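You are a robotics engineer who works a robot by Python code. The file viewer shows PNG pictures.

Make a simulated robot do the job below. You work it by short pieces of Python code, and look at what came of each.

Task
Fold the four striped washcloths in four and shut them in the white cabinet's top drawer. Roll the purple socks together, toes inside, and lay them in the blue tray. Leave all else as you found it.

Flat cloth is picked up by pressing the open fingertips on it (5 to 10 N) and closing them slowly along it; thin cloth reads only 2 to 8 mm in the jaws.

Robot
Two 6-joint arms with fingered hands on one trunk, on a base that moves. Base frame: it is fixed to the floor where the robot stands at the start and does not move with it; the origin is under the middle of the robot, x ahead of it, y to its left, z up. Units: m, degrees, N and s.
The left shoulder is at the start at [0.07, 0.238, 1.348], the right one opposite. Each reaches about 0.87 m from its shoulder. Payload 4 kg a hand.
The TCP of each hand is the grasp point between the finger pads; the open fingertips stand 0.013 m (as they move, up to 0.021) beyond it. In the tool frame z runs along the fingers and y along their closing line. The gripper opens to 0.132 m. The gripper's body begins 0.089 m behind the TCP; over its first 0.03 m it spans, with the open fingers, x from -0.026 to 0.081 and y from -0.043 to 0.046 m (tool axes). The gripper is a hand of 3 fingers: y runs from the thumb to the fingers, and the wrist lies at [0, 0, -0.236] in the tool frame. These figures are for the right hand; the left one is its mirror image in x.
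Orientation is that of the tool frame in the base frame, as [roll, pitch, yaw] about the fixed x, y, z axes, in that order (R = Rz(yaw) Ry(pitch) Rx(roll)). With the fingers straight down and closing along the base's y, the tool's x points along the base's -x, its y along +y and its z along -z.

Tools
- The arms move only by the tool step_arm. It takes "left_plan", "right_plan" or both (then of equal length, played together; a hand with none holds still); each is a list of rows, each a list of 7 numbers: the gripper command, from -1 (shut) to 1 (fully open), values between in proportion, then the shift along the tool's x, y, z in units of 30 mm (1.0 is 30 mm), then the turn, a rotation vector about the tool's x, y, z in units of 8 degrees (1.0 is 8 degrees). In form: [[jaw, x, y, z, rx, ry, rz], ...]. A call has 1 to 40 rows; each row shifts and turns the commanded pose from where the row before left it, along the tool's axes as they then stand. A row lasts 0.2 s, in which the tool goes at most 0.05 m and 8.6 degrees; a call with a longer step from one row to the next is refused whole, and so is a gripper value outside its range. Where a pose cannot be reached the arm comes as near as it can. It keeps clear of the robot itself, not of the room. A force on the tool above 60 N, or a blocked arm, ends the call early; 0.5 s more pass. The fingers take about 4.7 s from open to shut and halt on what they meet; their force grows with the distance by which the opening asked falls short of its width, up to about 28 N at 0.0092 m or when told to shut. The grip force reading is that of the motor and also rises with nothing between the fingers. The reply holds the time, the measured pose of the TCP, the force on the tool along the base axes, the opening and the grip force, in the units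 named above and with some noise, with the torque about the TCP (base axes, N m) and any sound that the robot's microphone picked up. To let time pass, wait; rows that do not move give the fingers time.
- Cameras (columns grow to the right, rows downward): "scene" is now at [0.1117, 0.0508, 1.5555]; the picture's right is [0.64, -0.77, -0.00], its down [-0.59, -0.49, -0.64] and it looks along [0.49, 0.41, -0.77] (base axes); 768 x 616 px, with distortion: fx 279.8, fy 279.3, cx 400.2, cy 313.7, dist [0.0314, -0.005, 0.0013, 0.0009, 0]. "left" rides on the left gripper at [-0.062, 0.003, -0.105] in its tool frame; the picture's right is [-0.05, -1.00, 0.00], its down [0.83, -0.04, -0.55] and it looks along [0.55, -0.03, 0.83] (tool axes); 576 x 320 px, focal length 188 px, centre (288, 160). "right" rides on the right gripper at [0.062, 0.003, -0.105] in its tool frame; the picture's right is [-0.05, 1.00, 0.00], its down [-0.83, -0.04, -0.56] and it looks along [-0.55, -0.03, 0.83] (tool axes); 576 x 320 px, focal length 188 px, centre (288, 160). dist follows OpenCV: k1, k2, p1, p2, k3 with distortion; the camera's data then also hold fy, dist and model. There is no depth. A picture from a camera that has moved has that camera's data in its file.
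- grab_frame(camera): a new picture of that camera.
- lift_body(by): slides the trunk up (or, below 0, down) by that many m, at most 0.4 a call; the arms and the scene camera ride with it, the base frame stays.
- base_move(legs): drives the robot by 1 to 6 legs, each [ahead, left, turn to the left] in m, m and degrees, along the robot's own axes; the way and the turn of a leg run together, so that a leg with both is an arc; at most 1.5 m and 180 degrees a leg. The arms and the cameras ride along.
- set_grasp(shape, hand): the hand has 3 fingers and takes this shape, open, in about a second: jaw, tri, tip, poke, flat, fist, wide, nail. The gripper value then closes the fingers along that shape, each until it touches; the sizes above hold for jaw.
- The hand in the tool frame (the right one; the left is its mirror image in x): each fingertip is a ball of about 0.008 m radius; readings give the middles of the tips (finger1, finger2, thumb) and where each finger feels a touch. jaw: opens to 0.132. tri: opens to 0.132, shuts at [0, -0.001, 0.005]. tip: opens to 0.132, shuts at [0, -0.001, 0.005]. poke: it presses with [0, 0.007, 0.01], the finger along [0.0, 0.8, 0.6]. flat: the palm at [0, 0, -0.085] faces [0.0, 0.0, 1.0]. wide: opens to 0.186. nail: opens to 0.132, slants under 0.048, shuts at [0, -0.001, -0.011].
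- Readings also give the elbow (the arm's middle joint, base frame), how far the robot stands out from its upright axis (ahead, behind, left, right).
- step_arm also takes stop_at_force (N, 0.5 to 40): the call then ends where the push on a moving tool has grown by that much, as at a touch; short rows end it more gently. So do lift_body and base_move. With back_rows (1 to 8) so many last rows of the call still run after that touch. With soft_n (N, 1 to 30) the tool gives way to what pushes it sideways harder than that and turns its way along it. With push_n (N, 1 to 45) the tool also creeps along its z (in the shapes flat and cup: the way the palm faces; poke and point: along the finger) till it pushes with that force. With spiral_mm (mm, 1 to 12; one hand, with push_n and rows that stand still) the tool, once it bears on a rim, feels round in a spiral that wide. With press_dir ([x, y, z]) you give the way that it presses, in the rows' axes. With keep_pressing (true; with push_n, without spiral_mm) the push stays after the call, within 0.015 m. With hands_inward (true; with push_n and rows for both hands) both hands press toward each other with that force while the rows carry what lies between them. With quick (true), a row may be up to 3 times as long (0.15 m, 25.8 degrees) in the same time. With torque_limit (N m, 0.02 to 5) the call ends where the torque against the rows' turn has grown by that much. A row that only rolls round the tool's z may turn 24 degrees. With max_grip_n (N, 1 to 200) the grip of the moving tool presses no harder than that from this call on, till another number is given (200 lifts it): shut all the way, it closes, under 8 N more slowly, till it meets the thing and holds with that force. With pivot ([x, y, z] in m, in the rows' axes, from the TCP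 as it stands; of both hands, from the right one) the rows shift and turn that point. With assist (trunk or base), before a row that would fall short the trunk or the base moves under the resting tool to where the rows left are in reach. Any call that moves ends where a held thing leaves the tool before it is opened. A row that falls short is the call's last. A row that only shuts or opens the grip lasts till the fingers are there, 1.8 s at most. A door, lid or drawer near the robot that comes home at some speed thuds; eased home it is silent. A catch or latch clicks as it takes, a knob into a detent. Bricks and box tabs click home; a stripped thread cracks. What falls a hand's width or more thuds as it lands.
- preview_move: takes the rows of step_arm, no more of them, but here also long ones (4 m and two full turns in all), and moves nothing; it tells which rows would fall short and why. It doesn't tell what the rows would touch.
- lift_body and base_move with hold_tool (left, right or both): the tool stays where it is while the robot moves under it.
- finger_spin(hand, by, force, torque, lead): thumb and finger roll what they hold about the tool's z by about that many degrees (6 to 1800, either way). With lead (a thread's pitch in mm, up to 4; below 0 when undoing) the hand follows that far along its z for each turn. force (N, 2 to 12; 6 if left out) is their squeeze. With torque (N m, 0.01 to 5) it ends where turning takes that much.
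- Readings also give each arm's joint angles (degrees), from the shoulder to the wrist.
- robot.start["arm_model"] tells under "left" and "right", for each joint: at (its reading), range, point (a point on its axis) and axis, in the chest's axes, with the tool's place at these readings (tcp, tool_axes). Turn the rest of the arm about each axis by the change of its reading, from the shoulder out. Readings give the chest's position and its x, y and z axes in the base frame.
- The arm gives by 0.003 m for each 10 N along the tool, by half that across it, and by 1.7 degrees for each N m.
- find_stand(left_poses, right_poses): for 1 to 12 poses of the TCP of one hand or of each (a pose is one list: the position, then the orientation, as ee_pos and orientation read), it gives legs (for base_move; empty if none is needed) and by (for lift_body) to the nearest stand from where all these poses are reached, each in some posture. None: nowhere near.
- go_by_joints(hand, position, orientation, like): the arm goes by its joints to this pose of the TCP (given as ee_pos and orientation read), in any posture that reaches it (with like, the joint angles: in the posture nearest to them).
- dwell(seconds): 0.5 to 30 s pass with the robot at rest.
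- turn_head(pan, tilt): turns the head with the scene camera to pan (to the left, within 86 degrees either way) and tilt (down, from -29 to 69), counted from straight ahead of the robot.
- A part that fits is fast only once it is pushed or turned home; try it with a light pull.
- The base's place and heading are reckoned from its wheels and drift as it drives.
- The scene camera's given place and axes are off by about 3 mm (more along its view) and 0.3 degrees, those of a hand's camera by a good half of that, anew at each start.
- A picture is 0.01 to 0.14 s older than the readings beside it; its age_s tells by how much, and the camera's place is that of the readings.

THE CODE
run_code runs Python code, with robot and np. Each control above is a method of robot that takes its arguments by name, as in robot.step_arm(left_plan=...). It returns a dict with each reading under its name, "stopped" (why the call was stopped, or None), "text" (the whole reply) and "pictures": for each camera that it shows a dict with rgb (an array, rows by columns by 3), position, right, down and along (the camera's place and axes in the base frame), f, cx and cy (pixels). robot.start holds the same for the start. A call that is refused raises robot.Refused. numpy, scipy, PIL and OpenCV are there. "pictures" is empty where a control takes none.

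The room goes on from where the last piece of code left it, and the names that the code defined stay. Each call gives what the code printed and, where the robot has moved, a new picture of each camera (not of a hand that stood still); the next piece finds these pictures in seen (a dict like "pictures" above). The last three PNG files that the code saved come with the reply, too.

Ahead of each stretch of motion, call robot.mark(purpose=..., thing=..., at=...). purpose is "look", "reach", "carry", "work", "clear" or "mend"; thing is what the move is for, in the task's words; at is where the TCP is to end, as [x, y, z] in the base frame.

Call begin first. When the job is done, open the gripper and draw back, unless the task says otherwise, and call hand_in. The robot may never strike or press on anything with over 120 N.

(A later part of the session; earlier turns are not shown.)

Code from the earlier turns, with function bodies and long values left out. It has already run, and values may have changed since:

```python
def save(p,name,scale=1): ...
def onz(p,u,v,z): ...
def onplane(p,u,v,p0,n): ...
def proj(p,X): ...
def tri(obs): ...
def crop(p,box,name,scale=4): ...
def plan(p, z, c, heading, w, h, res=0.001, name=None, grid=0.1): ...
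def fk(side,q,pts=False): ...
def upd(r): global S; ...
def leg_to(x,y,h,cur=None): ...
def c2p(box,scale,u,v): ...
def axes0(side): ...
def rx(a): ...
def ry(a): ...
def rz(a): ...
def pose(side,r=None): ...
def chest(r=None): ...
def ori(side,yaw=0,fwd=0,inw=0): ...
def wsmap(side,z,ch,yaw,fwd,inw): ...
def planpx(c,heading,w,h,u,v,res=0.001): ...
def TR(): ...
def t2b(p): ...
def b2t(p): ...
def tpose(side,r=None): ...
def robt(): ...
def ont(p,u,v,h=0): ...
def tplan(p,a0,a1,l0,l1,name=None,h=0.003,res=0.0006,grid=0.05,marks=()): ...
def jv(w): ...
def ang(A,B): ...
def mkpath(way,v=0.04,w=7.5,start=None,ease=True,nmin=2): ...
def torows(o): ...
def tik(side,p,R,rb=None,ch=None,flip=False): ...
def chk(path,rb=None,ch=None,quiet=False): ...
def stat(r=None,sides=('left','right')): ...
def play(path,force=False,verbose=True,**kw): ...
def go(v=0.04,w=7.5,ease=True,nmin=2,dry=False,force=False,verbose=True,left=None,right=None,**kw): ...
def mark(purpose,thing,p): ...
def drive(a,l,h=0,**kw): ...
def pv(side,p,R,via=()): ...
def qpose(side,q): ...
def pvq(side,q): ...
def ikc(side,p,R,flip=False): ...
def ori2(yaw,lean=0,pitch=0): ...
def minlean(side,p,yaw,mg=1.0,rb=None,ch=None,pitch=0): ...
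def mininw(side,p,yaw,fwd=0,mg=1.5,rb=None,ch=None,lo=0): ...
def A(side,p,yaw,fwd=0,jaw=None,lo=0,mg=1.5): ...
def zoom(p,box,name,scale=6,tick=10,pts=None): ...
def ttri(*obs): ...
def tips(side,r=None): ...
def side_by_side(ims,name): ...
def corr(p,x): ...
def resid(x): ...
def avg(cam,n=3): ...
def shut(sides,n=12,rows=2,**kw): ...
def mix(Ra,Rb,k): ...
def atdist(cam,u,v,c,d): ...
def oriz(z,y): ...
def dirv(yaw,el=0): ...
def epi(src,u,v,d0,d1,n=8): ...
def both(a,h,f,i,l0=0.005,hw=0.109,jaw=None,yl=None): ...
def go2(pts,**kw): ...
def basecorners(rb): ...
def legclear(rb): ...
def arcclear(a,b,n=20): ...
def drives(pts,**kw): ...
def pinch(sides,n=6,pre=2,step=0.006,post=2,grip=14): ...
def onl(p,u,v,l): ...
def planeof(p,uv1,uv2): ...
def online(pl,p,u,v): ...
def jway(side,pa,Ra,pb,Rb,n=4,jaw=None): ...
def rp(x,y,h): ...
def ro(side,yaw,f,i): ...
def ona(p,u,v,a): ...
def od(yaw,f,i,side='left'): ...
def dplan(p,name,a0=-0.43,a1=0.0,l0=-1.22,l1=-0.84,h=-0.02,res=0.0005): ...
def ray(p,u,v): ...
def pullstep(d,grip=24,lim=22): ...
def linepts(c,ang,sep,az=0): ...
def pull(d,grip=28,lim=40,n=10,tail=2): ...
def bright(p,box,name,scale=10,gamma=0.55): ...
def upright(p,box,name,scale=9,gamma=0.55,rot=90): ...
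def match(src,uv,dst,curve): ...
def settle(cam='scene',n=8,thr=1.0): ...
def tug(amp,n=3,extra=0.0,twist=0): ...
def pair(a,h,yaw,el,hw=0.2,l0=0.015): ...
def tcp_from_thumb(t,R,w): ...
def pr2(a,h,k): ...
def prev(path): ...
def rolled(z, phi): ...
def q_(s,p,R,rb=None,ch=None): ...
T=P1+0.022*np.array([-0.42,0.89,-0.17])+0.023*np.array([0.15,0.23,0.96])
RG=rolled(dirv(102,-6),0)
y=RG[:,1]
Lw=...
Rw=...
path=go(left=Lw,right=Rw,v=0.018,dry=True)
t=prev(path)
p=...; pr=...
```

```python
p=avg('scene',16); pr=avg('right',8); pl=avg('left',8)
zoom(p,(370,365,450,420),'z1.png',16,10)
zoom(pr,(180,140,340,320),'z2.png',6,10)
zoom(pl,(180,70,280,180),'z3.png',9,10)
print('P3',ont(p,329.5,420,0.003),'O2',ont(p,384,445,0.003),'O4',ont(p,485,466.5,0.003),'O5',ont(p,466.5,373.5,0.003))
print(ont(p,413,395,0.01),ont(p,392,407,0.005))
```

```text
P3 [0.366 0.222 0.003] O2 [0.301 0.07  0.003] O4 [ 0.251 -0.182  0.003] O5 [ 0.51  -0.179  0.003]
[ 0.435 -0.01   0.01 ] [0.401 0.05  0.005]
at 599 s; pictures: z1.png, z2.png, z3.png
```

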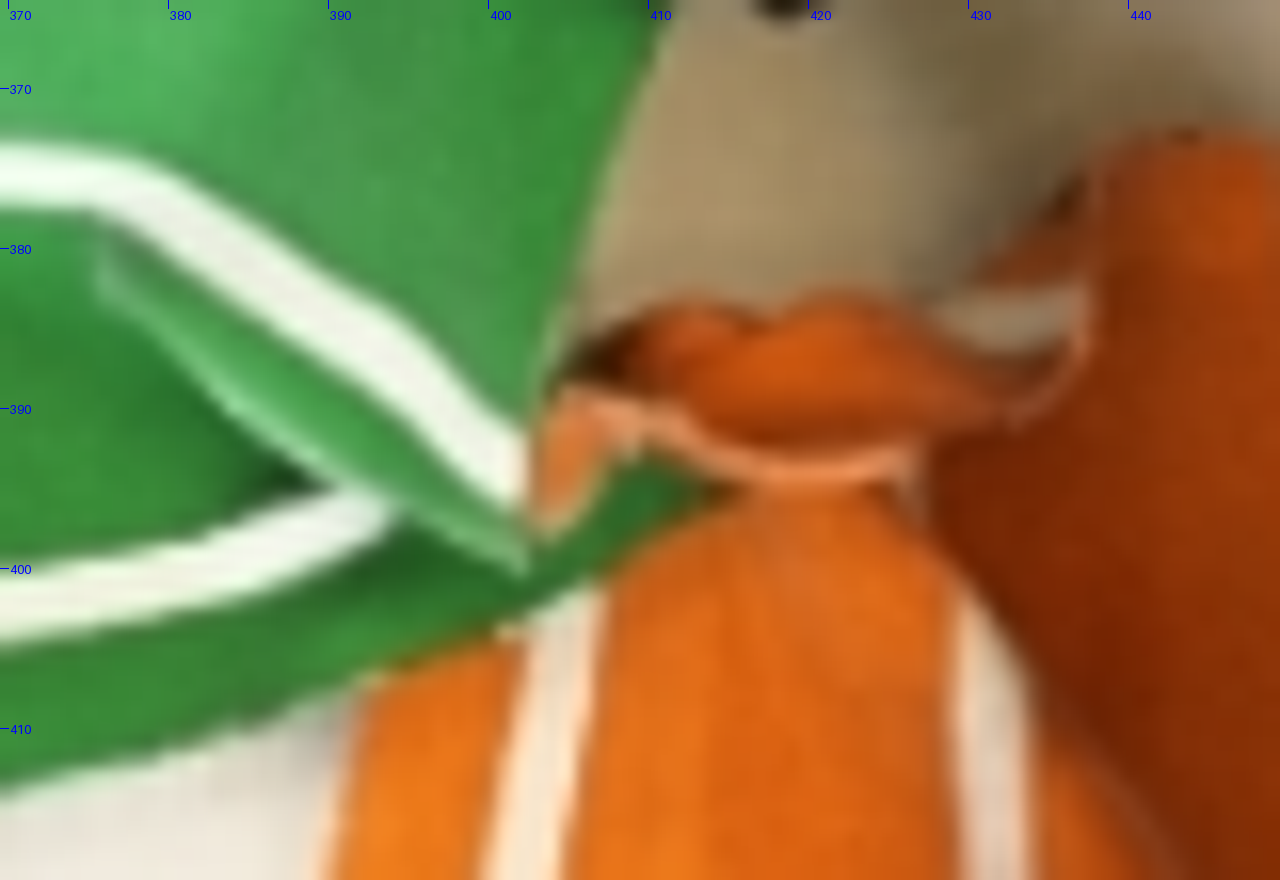

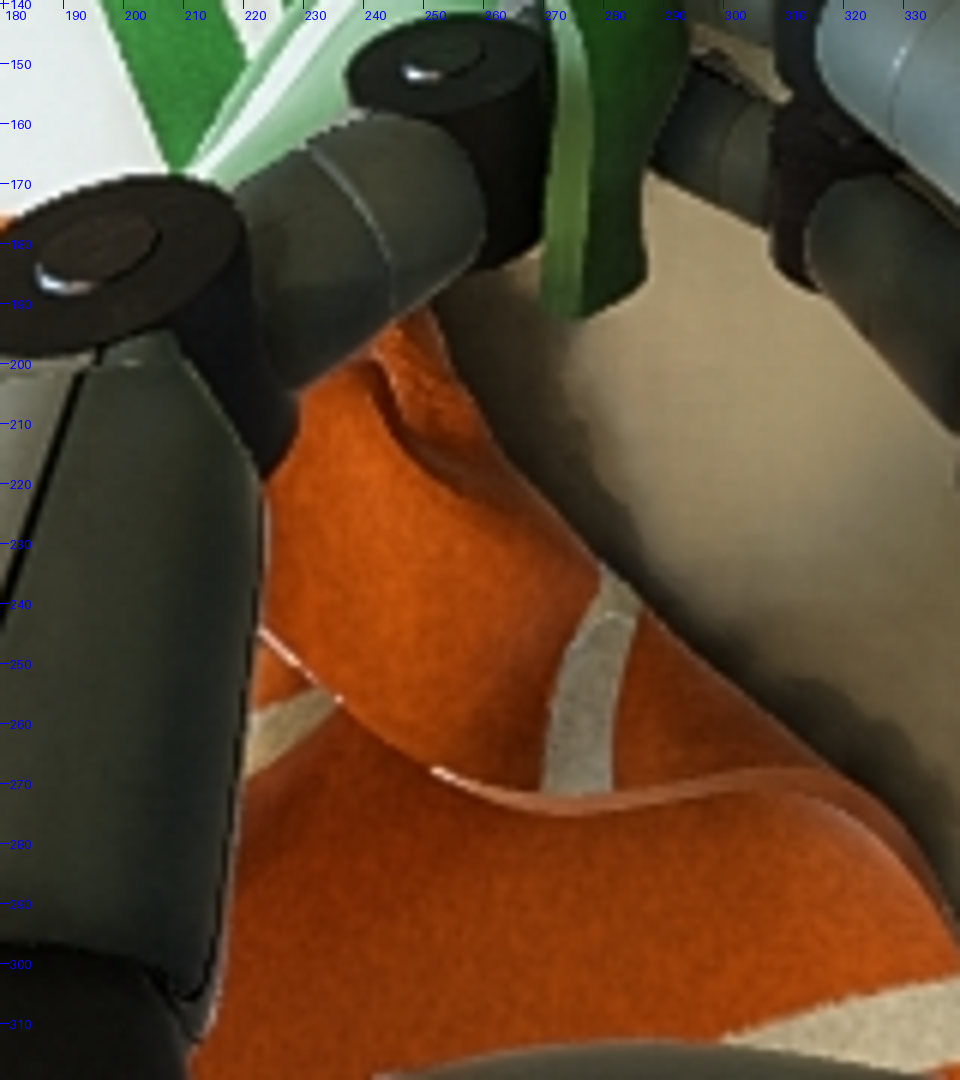

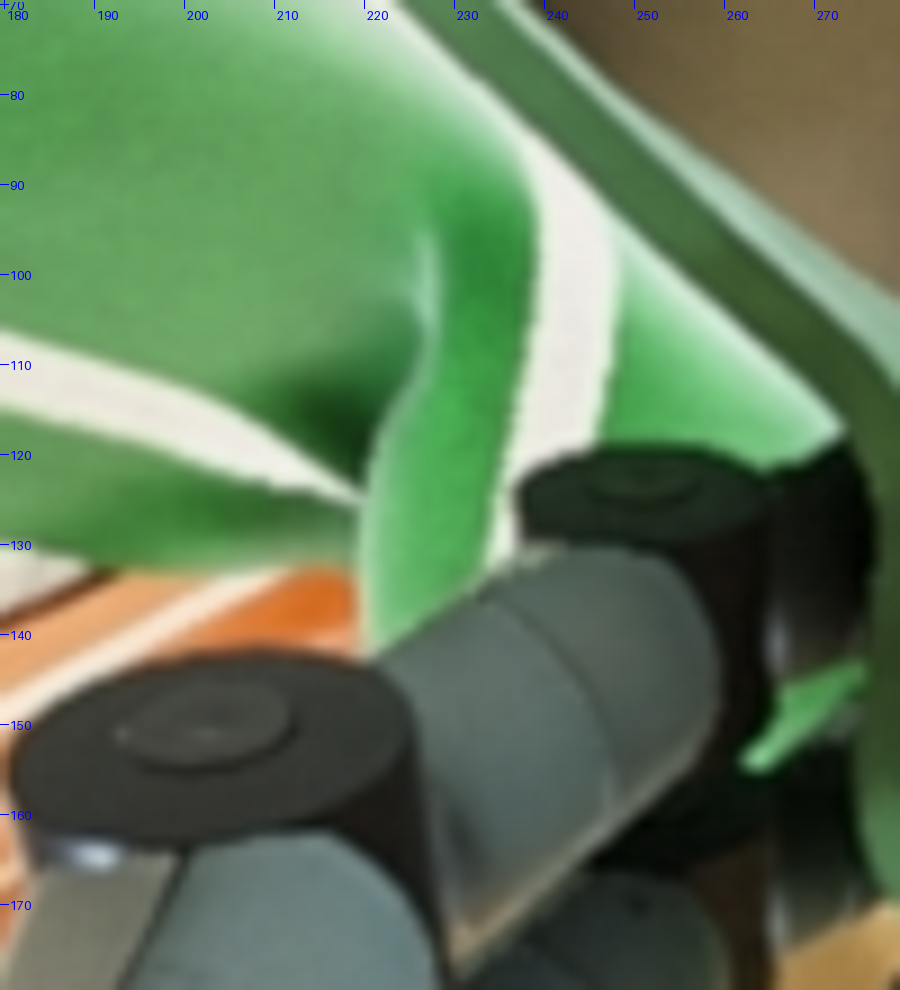

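```python
try: print(arcclear(tuple(robt()),(-0.072,0.015,8)))
except Exception as e: print(e)
mark('work','green striped washcloth',(0.505,0.066,0.12))
r=drive(-0.072,0.015,8)
stat(); settle(n=4)
p=avg('scene',8)
zoom(p,(310,320,530,490),'z1.png',6,20)
tplan(p,0.15,0.70,-0.34,0.40,'plan.png')
```

```text
0.017
robot at [-0.069  0.015  7.8  ] None
left p [0.468 0.273 0.125] F [ 2.6 -0.6  0.2] w 0.0 grip 12.8 tip h [0.103 0.117 0.118]
right p [0.505 0.065 0.119] F [-0.3  2.6 -0.7] w 0.0 grip 12.9 tip h [0.116 0.098 0.109]
t 599.9 chest 1.345 stopped None []
diff 105; diff 0;
at 601 s; pictures: scene, right, left, z1.png, plan.png
```

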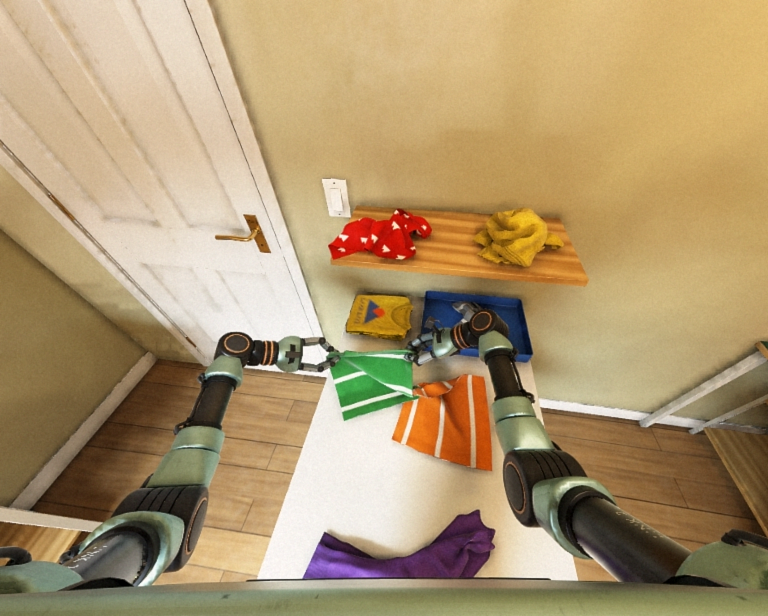

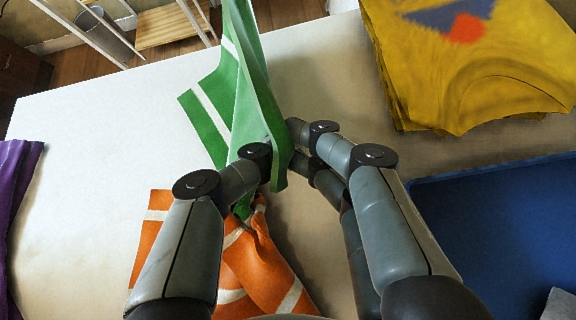

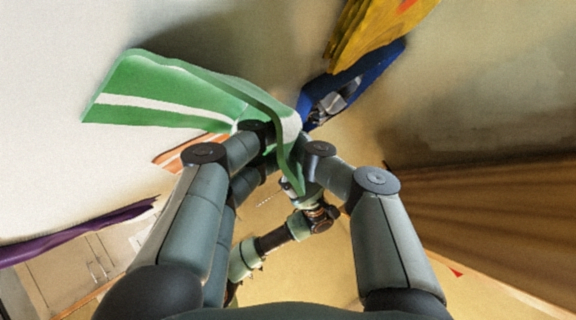

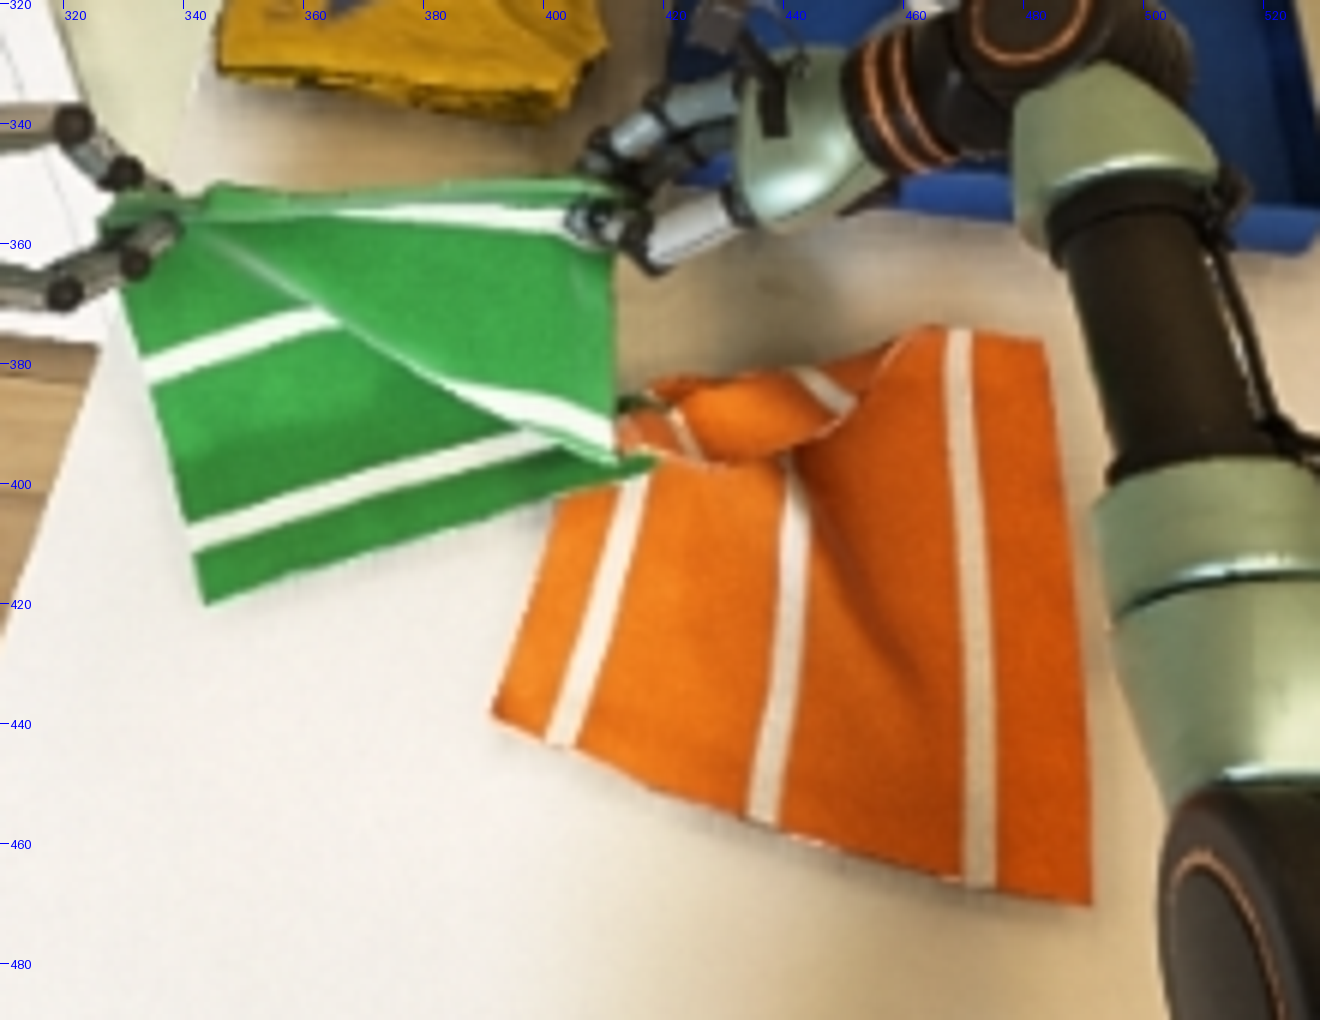

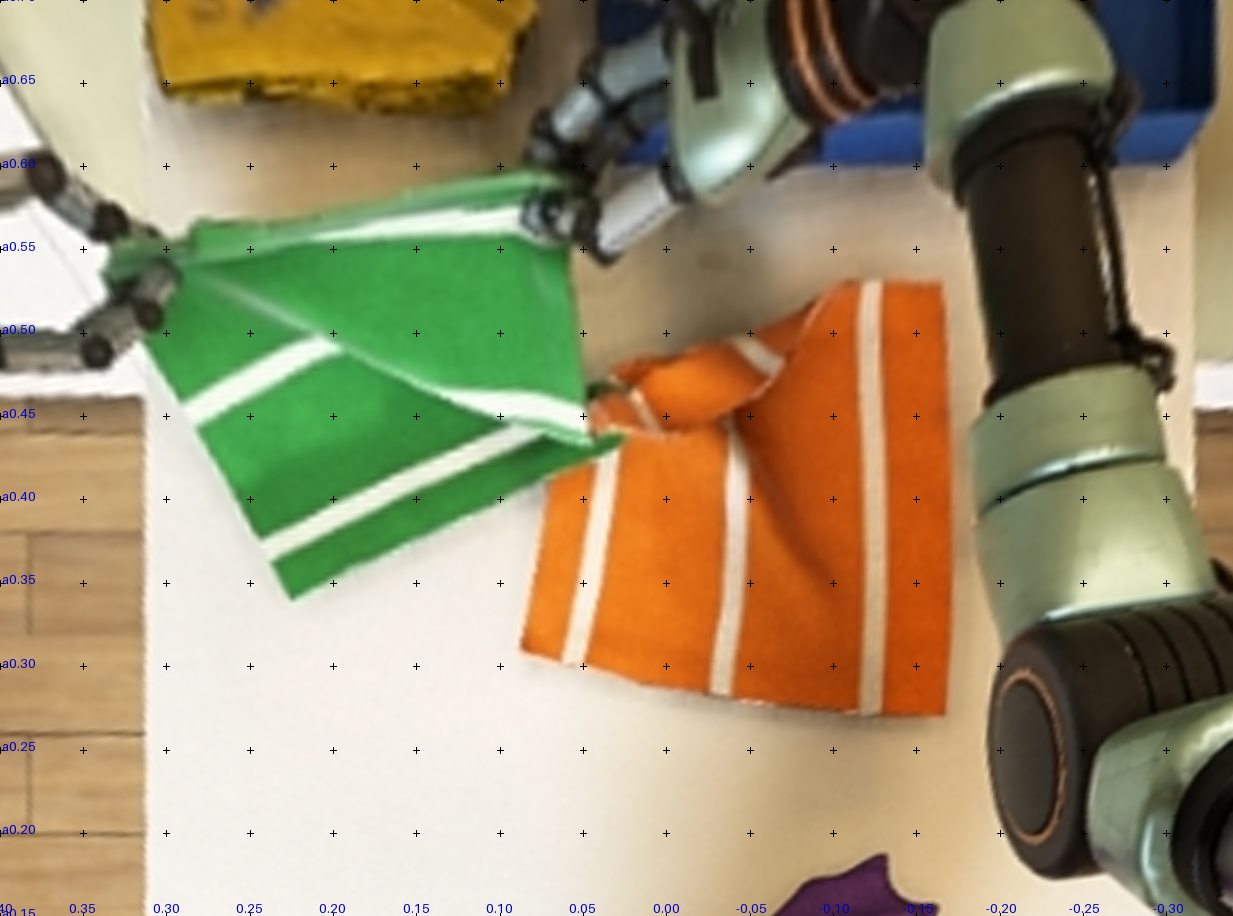

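```python
print(np.round(tpose('left')[1][:,2],2),np.round(tpose('right')[1][:,2],2))
RLp=rolled(dirv(-48,-37),152)
print(q_('left',(0.55,0.30,0.035),RLp))
RRp=rolled(dirv(87,-36),8)
Lw=[((0.52,0.292,0.078),rolled(dirv(-54,-35),146),None),((0.55,0.30,0.036),RLp,None)]
Rw=[((0.525,0.085,0.108),rolled(dirv(87,-38),8),None),((0.535,0.10,0.098),RRp,None)]
path=go(left=Lw,right=Rw,v=0.018,dry=True); t=prev(path); print(t)
print([round(float(np.linalg.norm(a[0]-b[0])),3) for a,b in zip(path['left'],path['right'])])
if 'every row is in reach' in t:
    mark('work','green striped washcloth',Lw[-1][0])
    r=play(path)
    p=avg('scene',6); pr=avg('right',3); pl=avg('left',3)
    zoom(p,(310,320,530,490),'z1.png',6,20); save(pr,'r.png',2); save(pl,'l.png',2)
```

```text
[ 0.4  -0.75 -0.52] [ 0.02  0.76 -0.64]
[ 35  11   0  31  70 -58 146] m11
left rows 9 min margin 11.8 at row 9 [ 35.  11.   0.  32.  70. -58. 146.] end q [ 35.  11.   0.  32.  70. -58. 146.] max joint step 6 min elbow h 0.28
right rows 9 min margin 7.8 at row 1 [ 25.  -4.   0.  66.  46. -82.  17.] end q [ 33.  -6.   0.  47.  50. -73.   9.] max joint step 3 min elbow h 0.29
every row is in reach
left fingertips at the last pose, as now bent (base frame): [[-0.91, 1.187, 0.801], [-0.892, 1.188, 0.817], [-0.908, 1.197, 0.814]]
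right fingertips at the last pose, as now bent (base frame): [[-0.718, 1.197, 0.882], [-0.705, 1.194, 0.863], [-0.711, 1.184, 0.875]]
[0.212, 0.211, 0.211, 0.21, 0.21, 0.209, 0.209, 0.209, 0.21, 0.21]
left rows 9 min margin 11.8 at row 9 [ 35.  11.   0.  32.  70. -58. 146.] end q [ 35.  11.   0.  32.  70. -58. 146.] max joint step 6 min elbow h 0.28
right rows 9 min margin 7.8 at row 1 [ 25.  -4.   0.  66.  46. -82.  17.] end q [ 33.  -6.   0.  47.  50. -73.   9.] max joint step 3 min elbow h 0.29
left err mm [ 0.3 -3.4  0.2] deg 0.5
right err mm [ 0.4  1.4 -1.3] deg 0.4
left p [0.55  0.297 0.036] F [ 1.1 -3.5  3.4] w 0.0 grip 12.9 tip h [0.014 0.03  0.028]
right p [0.535 0.101 0.097] F [ 1.2  5.1 -3.3] w 0.0 grip 13.5 tip h [0.094 0.075 0.087]
t 602.9 chest 1.345 stopped None ["left joints allow a turn about the tool's z of: [320.0, -20.0]", "right joints allow a turn about the tool's z of: [160.0, -180.0]"]
at 603 s; pictures: scene, right, left, z1.png, r.png, l.png
```

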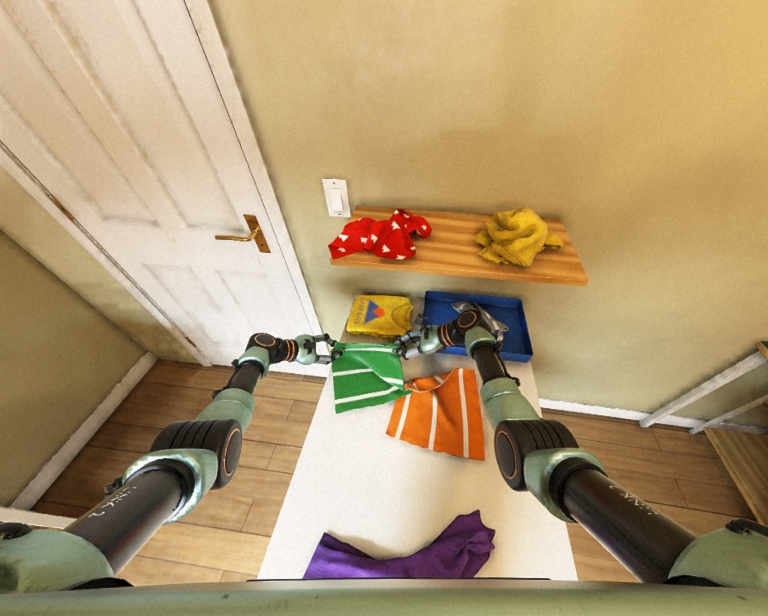

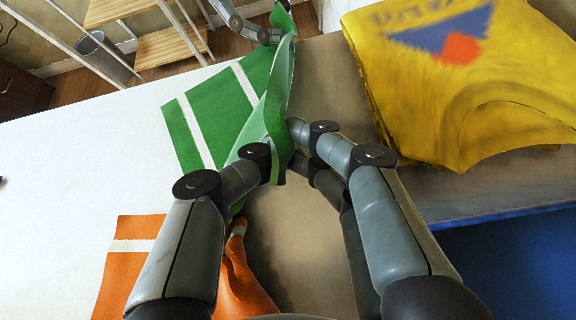

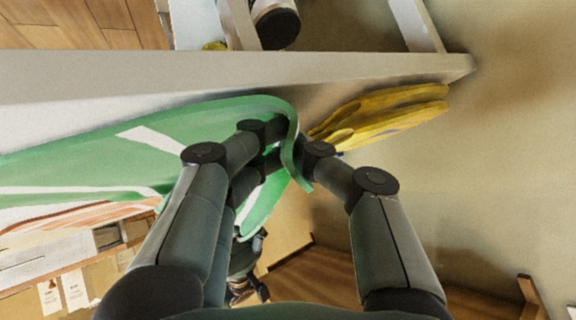

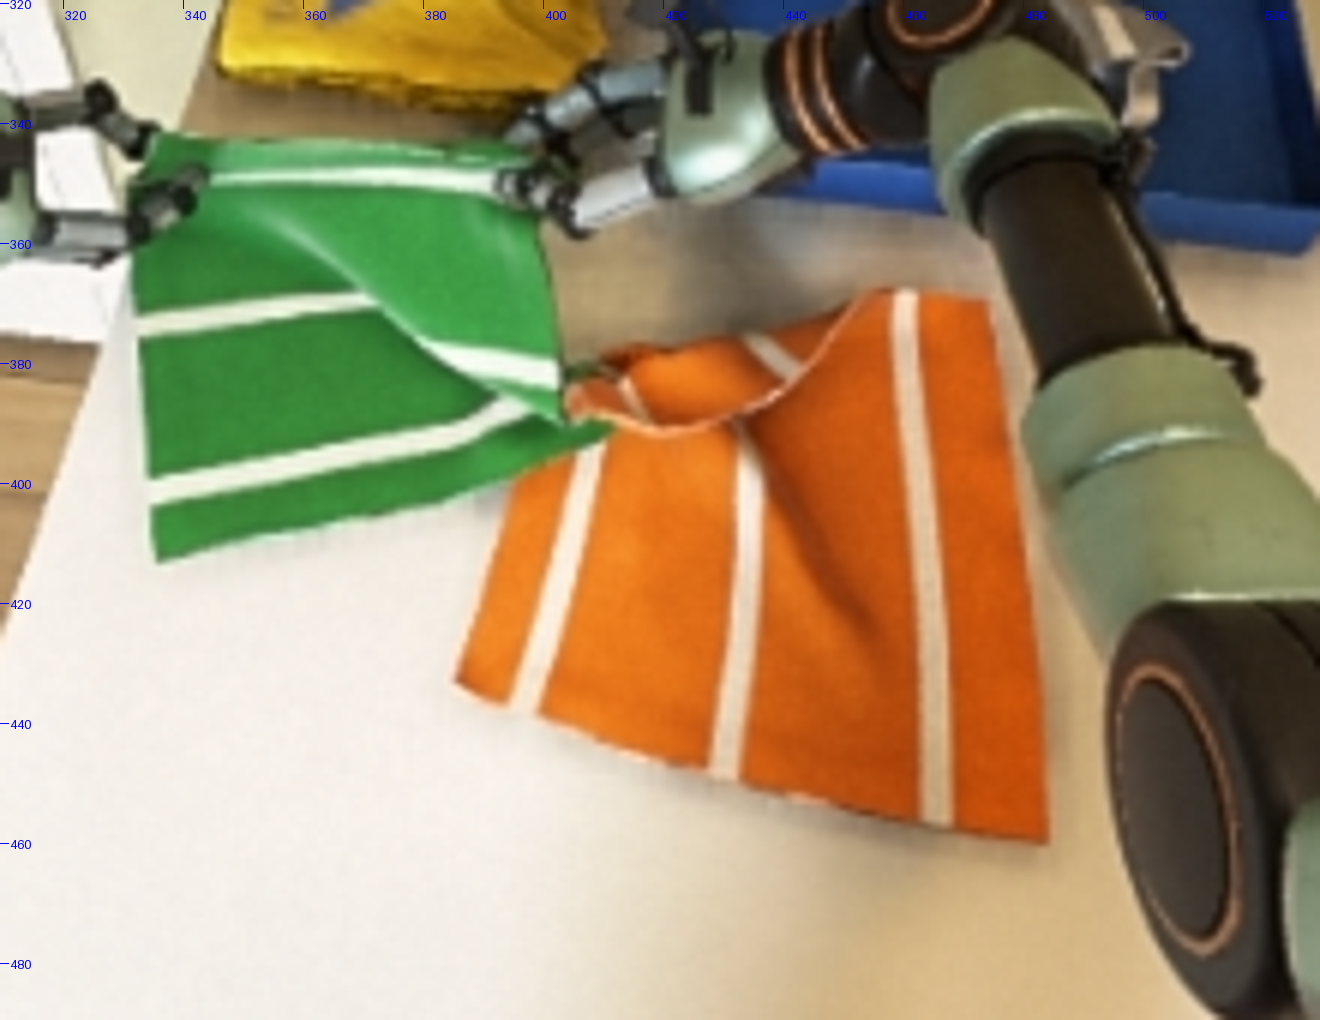

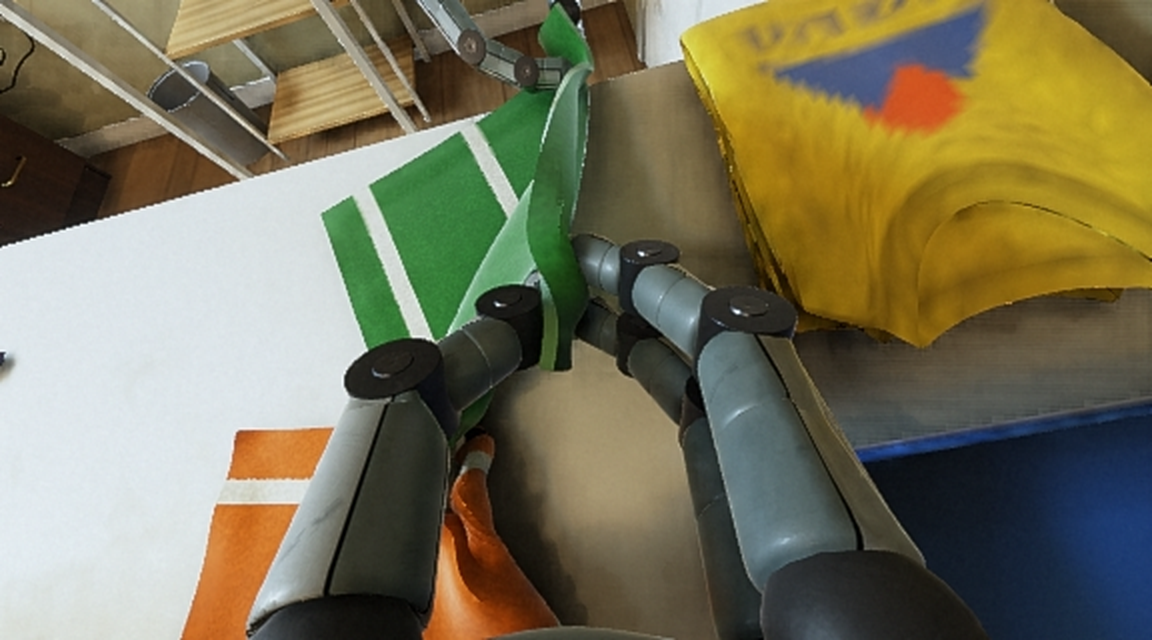

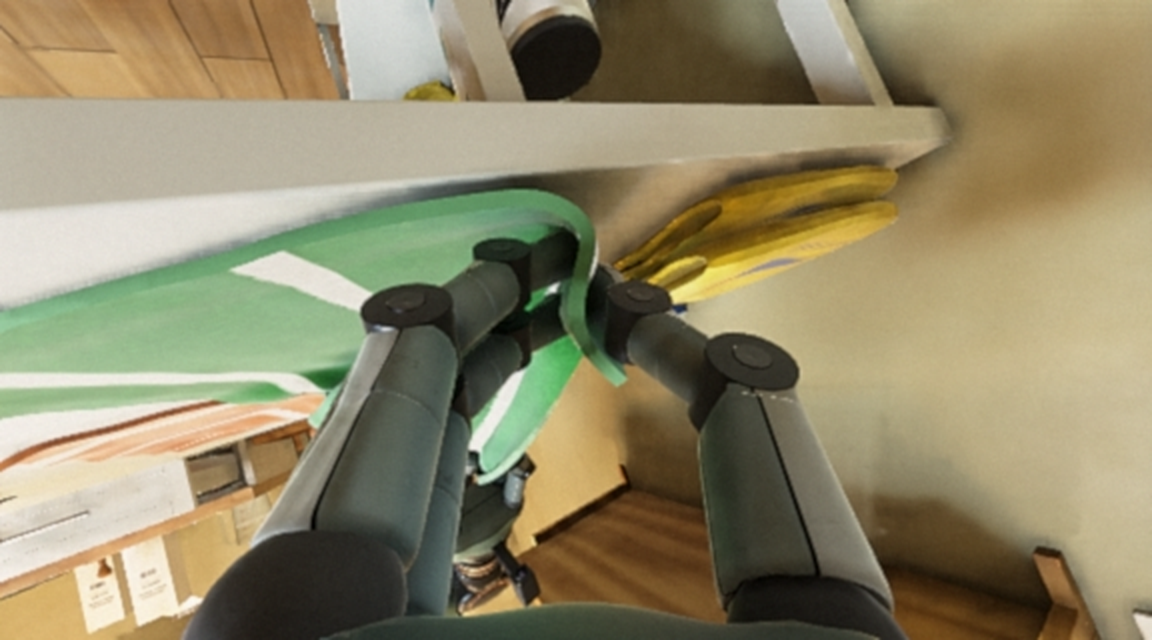

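```python
p0,R0=tpose('left')
RP=rolled(dirv(-68,-36),0)
print(q_('left',(0.375,0.08,0.026),RP),q_('left',(0.27,0.10,0.026),RP))
Lw=[(p0+[0,0,0.002],R0,0.02),(p0-0.04*R0[:,2]+[0.004,0.004,0.0],R0,0.024),((0.47,0.29,0.12),rolled(dirv(-54,-37),105),0.02),((0.40,0.17,0.11),rolled(dirv(-62,-36),40),0.014),((0.375,0.088,0.055),RP,0.012),((0.375,0.08,0.036),RP,0.012)]
path=go(left=Lw,v=0.035,w=8,dry=True); t=prev(path); print(t)
if 'every row is in reach' in t:
    mark('reach','orange striped washcloth',(0.375,0.08,0.026))
    r=play(path)
    p=avg('scene',6); pl=avg('left',3)
    zoom(p,(310,320,530,490),'z1.png',6,20); save(pl,'l.png',2)
```

```text
[  0  -7   0  80  48 -72   1] m3 [-18  -2   0  97  53 -72  -1] m7
left rows 28 min margin 2.4 at row 28 [ -1.  -7.   0.  82.  48. -73.   2.] end q [ -1.  -7.   0.  82.  48. -73.   2.] max joint step 11 min elbow h 0.25
every row is in reach
left fingertips at the last pose, as now bent (base frame): [[-0.667, 1.046, 0.819], [-0.679, 1.04, 0.799], [-0.668, 1.031, 0.81]]
left rows 28 min margin 2.4 at row 28 [ -1.  -7.   0.  82.  48. -73.   2.] end q [ -1.  -7.   0.  82.  48. -73.   2.] max joint step 11 min elbow h 0.25
left err mm [ 1.6  0.6 -1.5] deg 0.3
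left p [0.377 0.081 0.034] F [2.1 2.8 0.1] w 0.012 grip 0.0 tip h [0.034 0.014 0.024]
t 609.5 chest 1.345 stopped None ["left joints allow a turn about the tool's z of: [170.0, -170.0]"]
at 610 s; pictures: scene, left, z1.png, l.png
```

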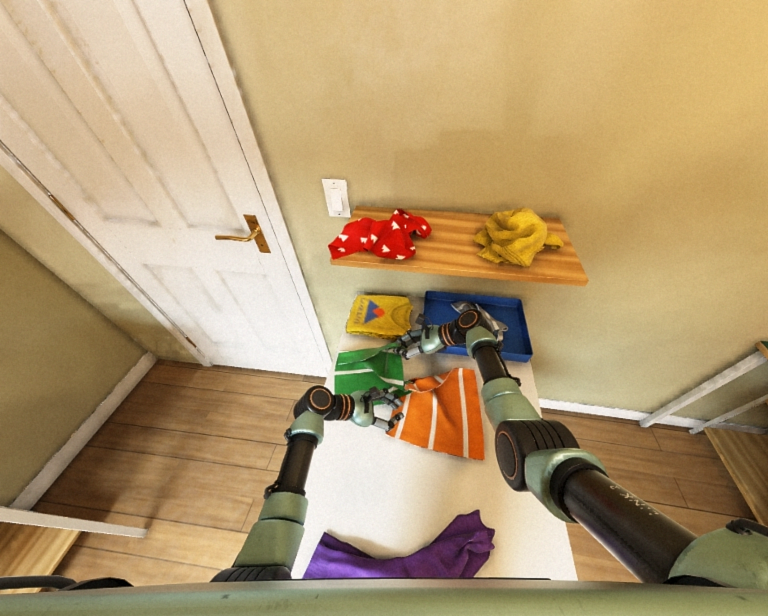

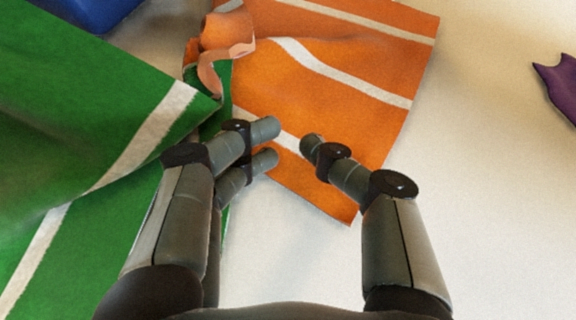

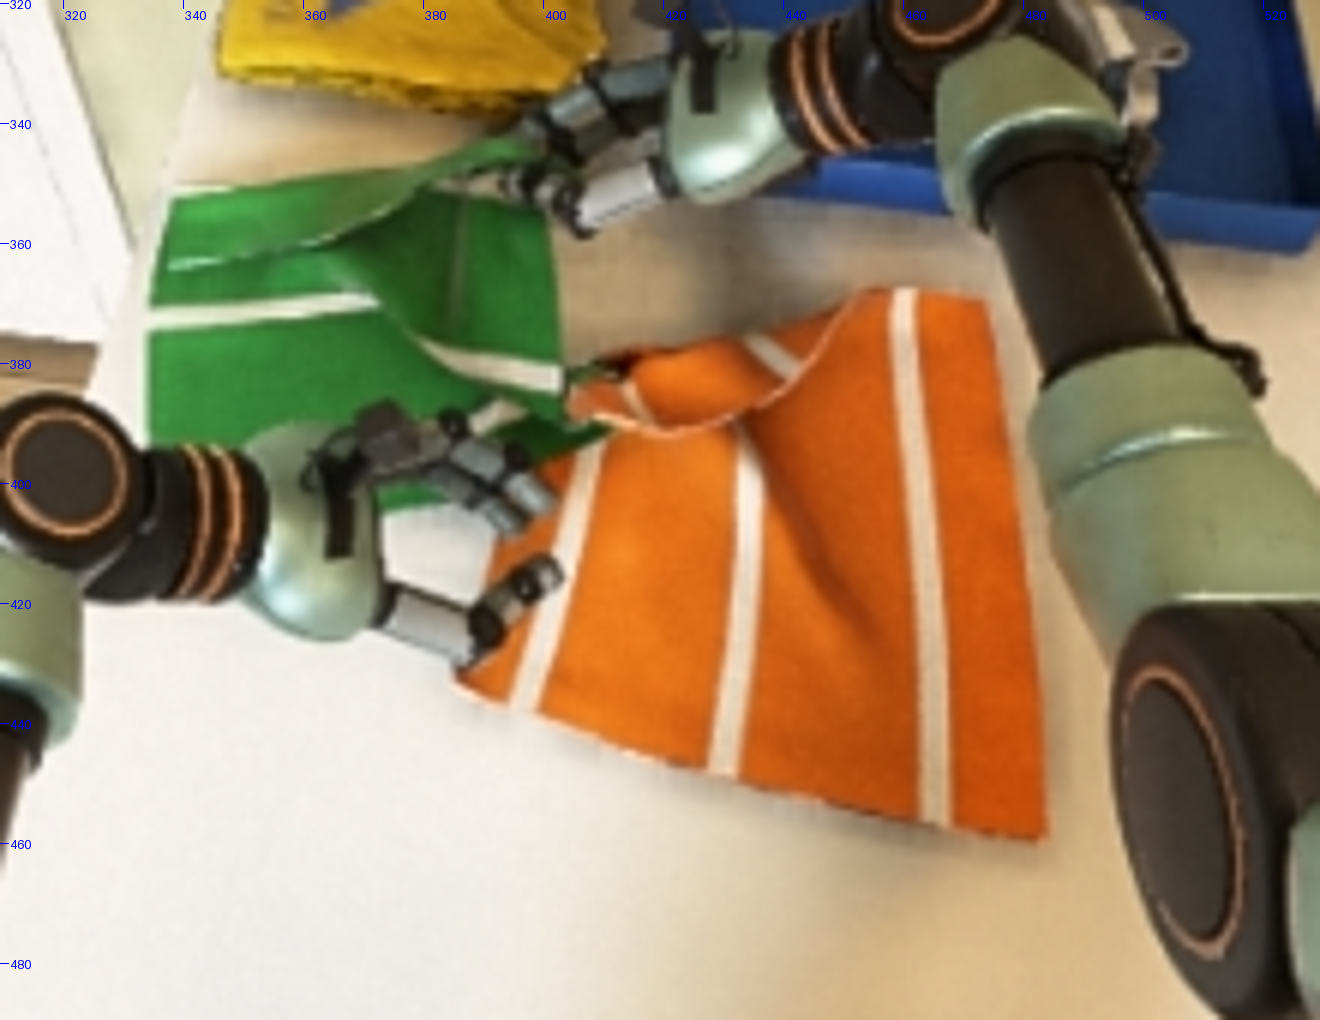

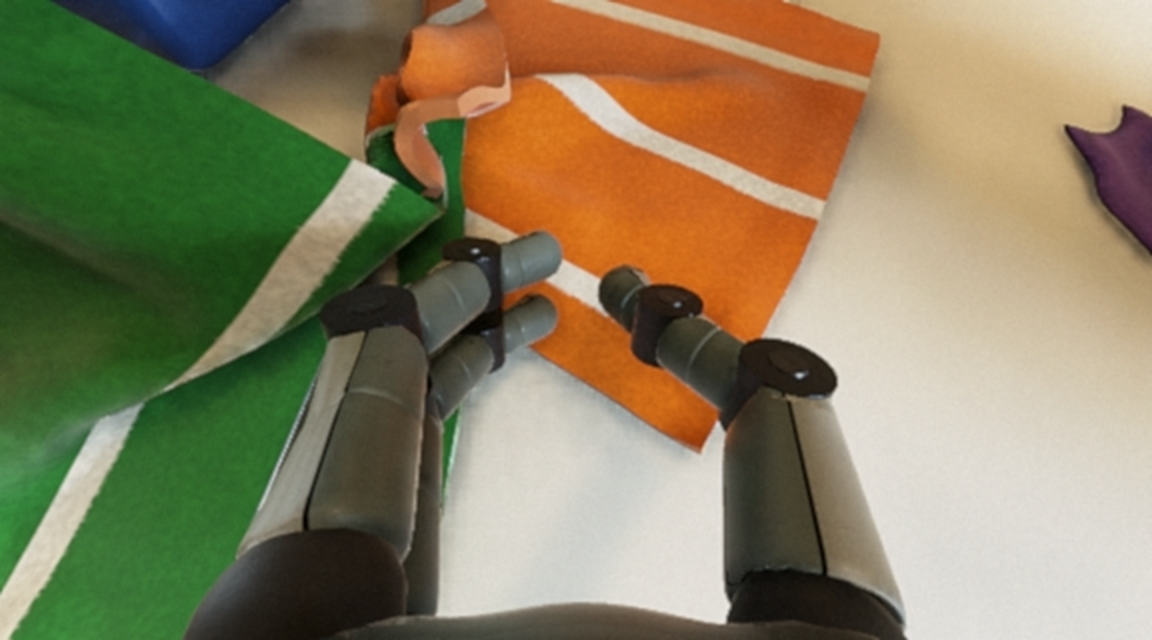

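```python
pl=avg('left',10)
upright(pl,(165,0,285,140),'z2.png',9,0.6,0)
```

```text
at 610 s; pictures: z2.png
```

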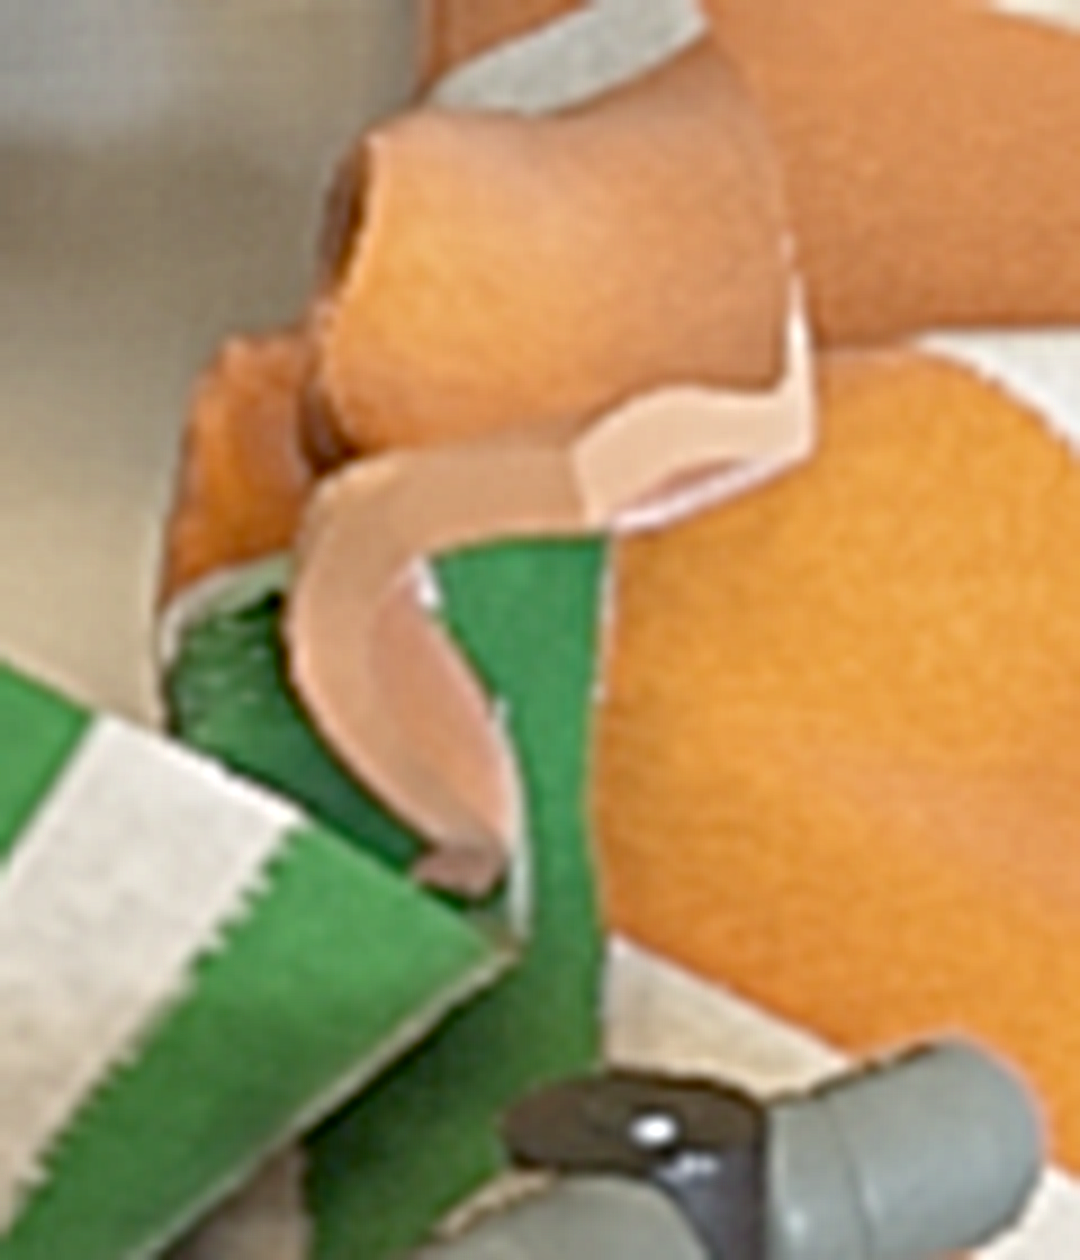

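```python
RP=rolled(dirv(-76,-32),0)
print(q_('left',(0.378,0.064,0.024),RP),q_('left',(0.28,0.085,0.024),RP))
mark('work','orange striped washcloth',(0.29,0.085,0.024))
r=go(left=[((0.378,0.064,0.034),RP,None)],v=0.012,verbose=False)
r=go(left=[((0.378,0.064,0.016),RP,None)],v=0.003,ease=False,stop_at_force=3)
h0=tpose('left')[0][2]; print(h0)
RRp=tpose('right')[1]
r=go(left=[((0.376,0.064,h0-0.0025),RP,None),((0.31,0.08,h0-0.0025),RP,None)],right=[((0.535,0.10,0.095),RRp,None),((0.54,0.095,0.082),RRp,None)],v=[0.004,0.01])
p=avg('scene',6); pl=avg('left',3); pr=avg('right',3)
zoom(p,(310,320,530,490),'z1.png',6,20); save(pl,'l.png',2); save(pr,'r.png',2)
```

```text
[  6  -6   0  70  54 -76  -8] m3 [-12  -2   0  89  57 -78  -8] m7
left rows 7 min margin 2.9 at row 1 [  5.  -6.   0.  72.  53. -77.  -6.] end q [  6.  -6.   0.  68.  54. -75.  -9.] max joint step 1 min elbow h 0.25
left err mm [-0.2  0.5  9.2] deg 0.1
left p [0.378 0.064 0.025] F [2.5 3.3 1.7] w 0.0123 grip 0.2 tip h [0.025 0.004 0.015]
t 612.5 chest 1.345 stopped stopped in row 6 (left hand): the force on the tool changed by as much as was asked; the commanded pose now lies on the row's line, as far along as the tool got ["left joints allow a turn about the tool's z of: [160.0, -180.0]", "stopped in row 6 (left hand): the force on the tool changed by as much as was asked; the commanded pose now lies on the row's line, as far along as the tool got"]
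0.0252
left rows 10 min margin 3.1 at row 1 [  5.  -6.   0.  71.  54. -76.  -8.] end q [ -7.  -4.   0.  84.  56. -78.  -8.] max joint step 2 min elbow h 0.25
right rows 10 min margin 8.4 at row 1 [ 33.  -5.   0.  47.  50. -72.   9.] end q [ 36.  -5.   0.  39.  52. -70.   5.] max joint step 1 min elbow h 0.32
left err mm [ 1.3 -0.1  2. ] deg 0.5
right err mm [-0.6  0.3  0.4] deg 0.0
left p [0.311 0.08  0.025] F [4.6 3.9 5.1] w 0.0123 grip 0.1 tip h [0.025 0.004 0.014]
right p [0.539 0.095 0.082] F [-0.2 -0.3 -0.8] w 0.0 grip 13.0 tip h [0.08  0.061 0.072]
t 615.0 chest 1.345 stopped None ["left joints allow a turn about the tool's z of: [160.0, -180.0]", "right joints allow a turn about the tool's z of: [160.0, -170.0]"]
at 615 s; pictures: scene, right, left, z1.png, l.png, r.png
```

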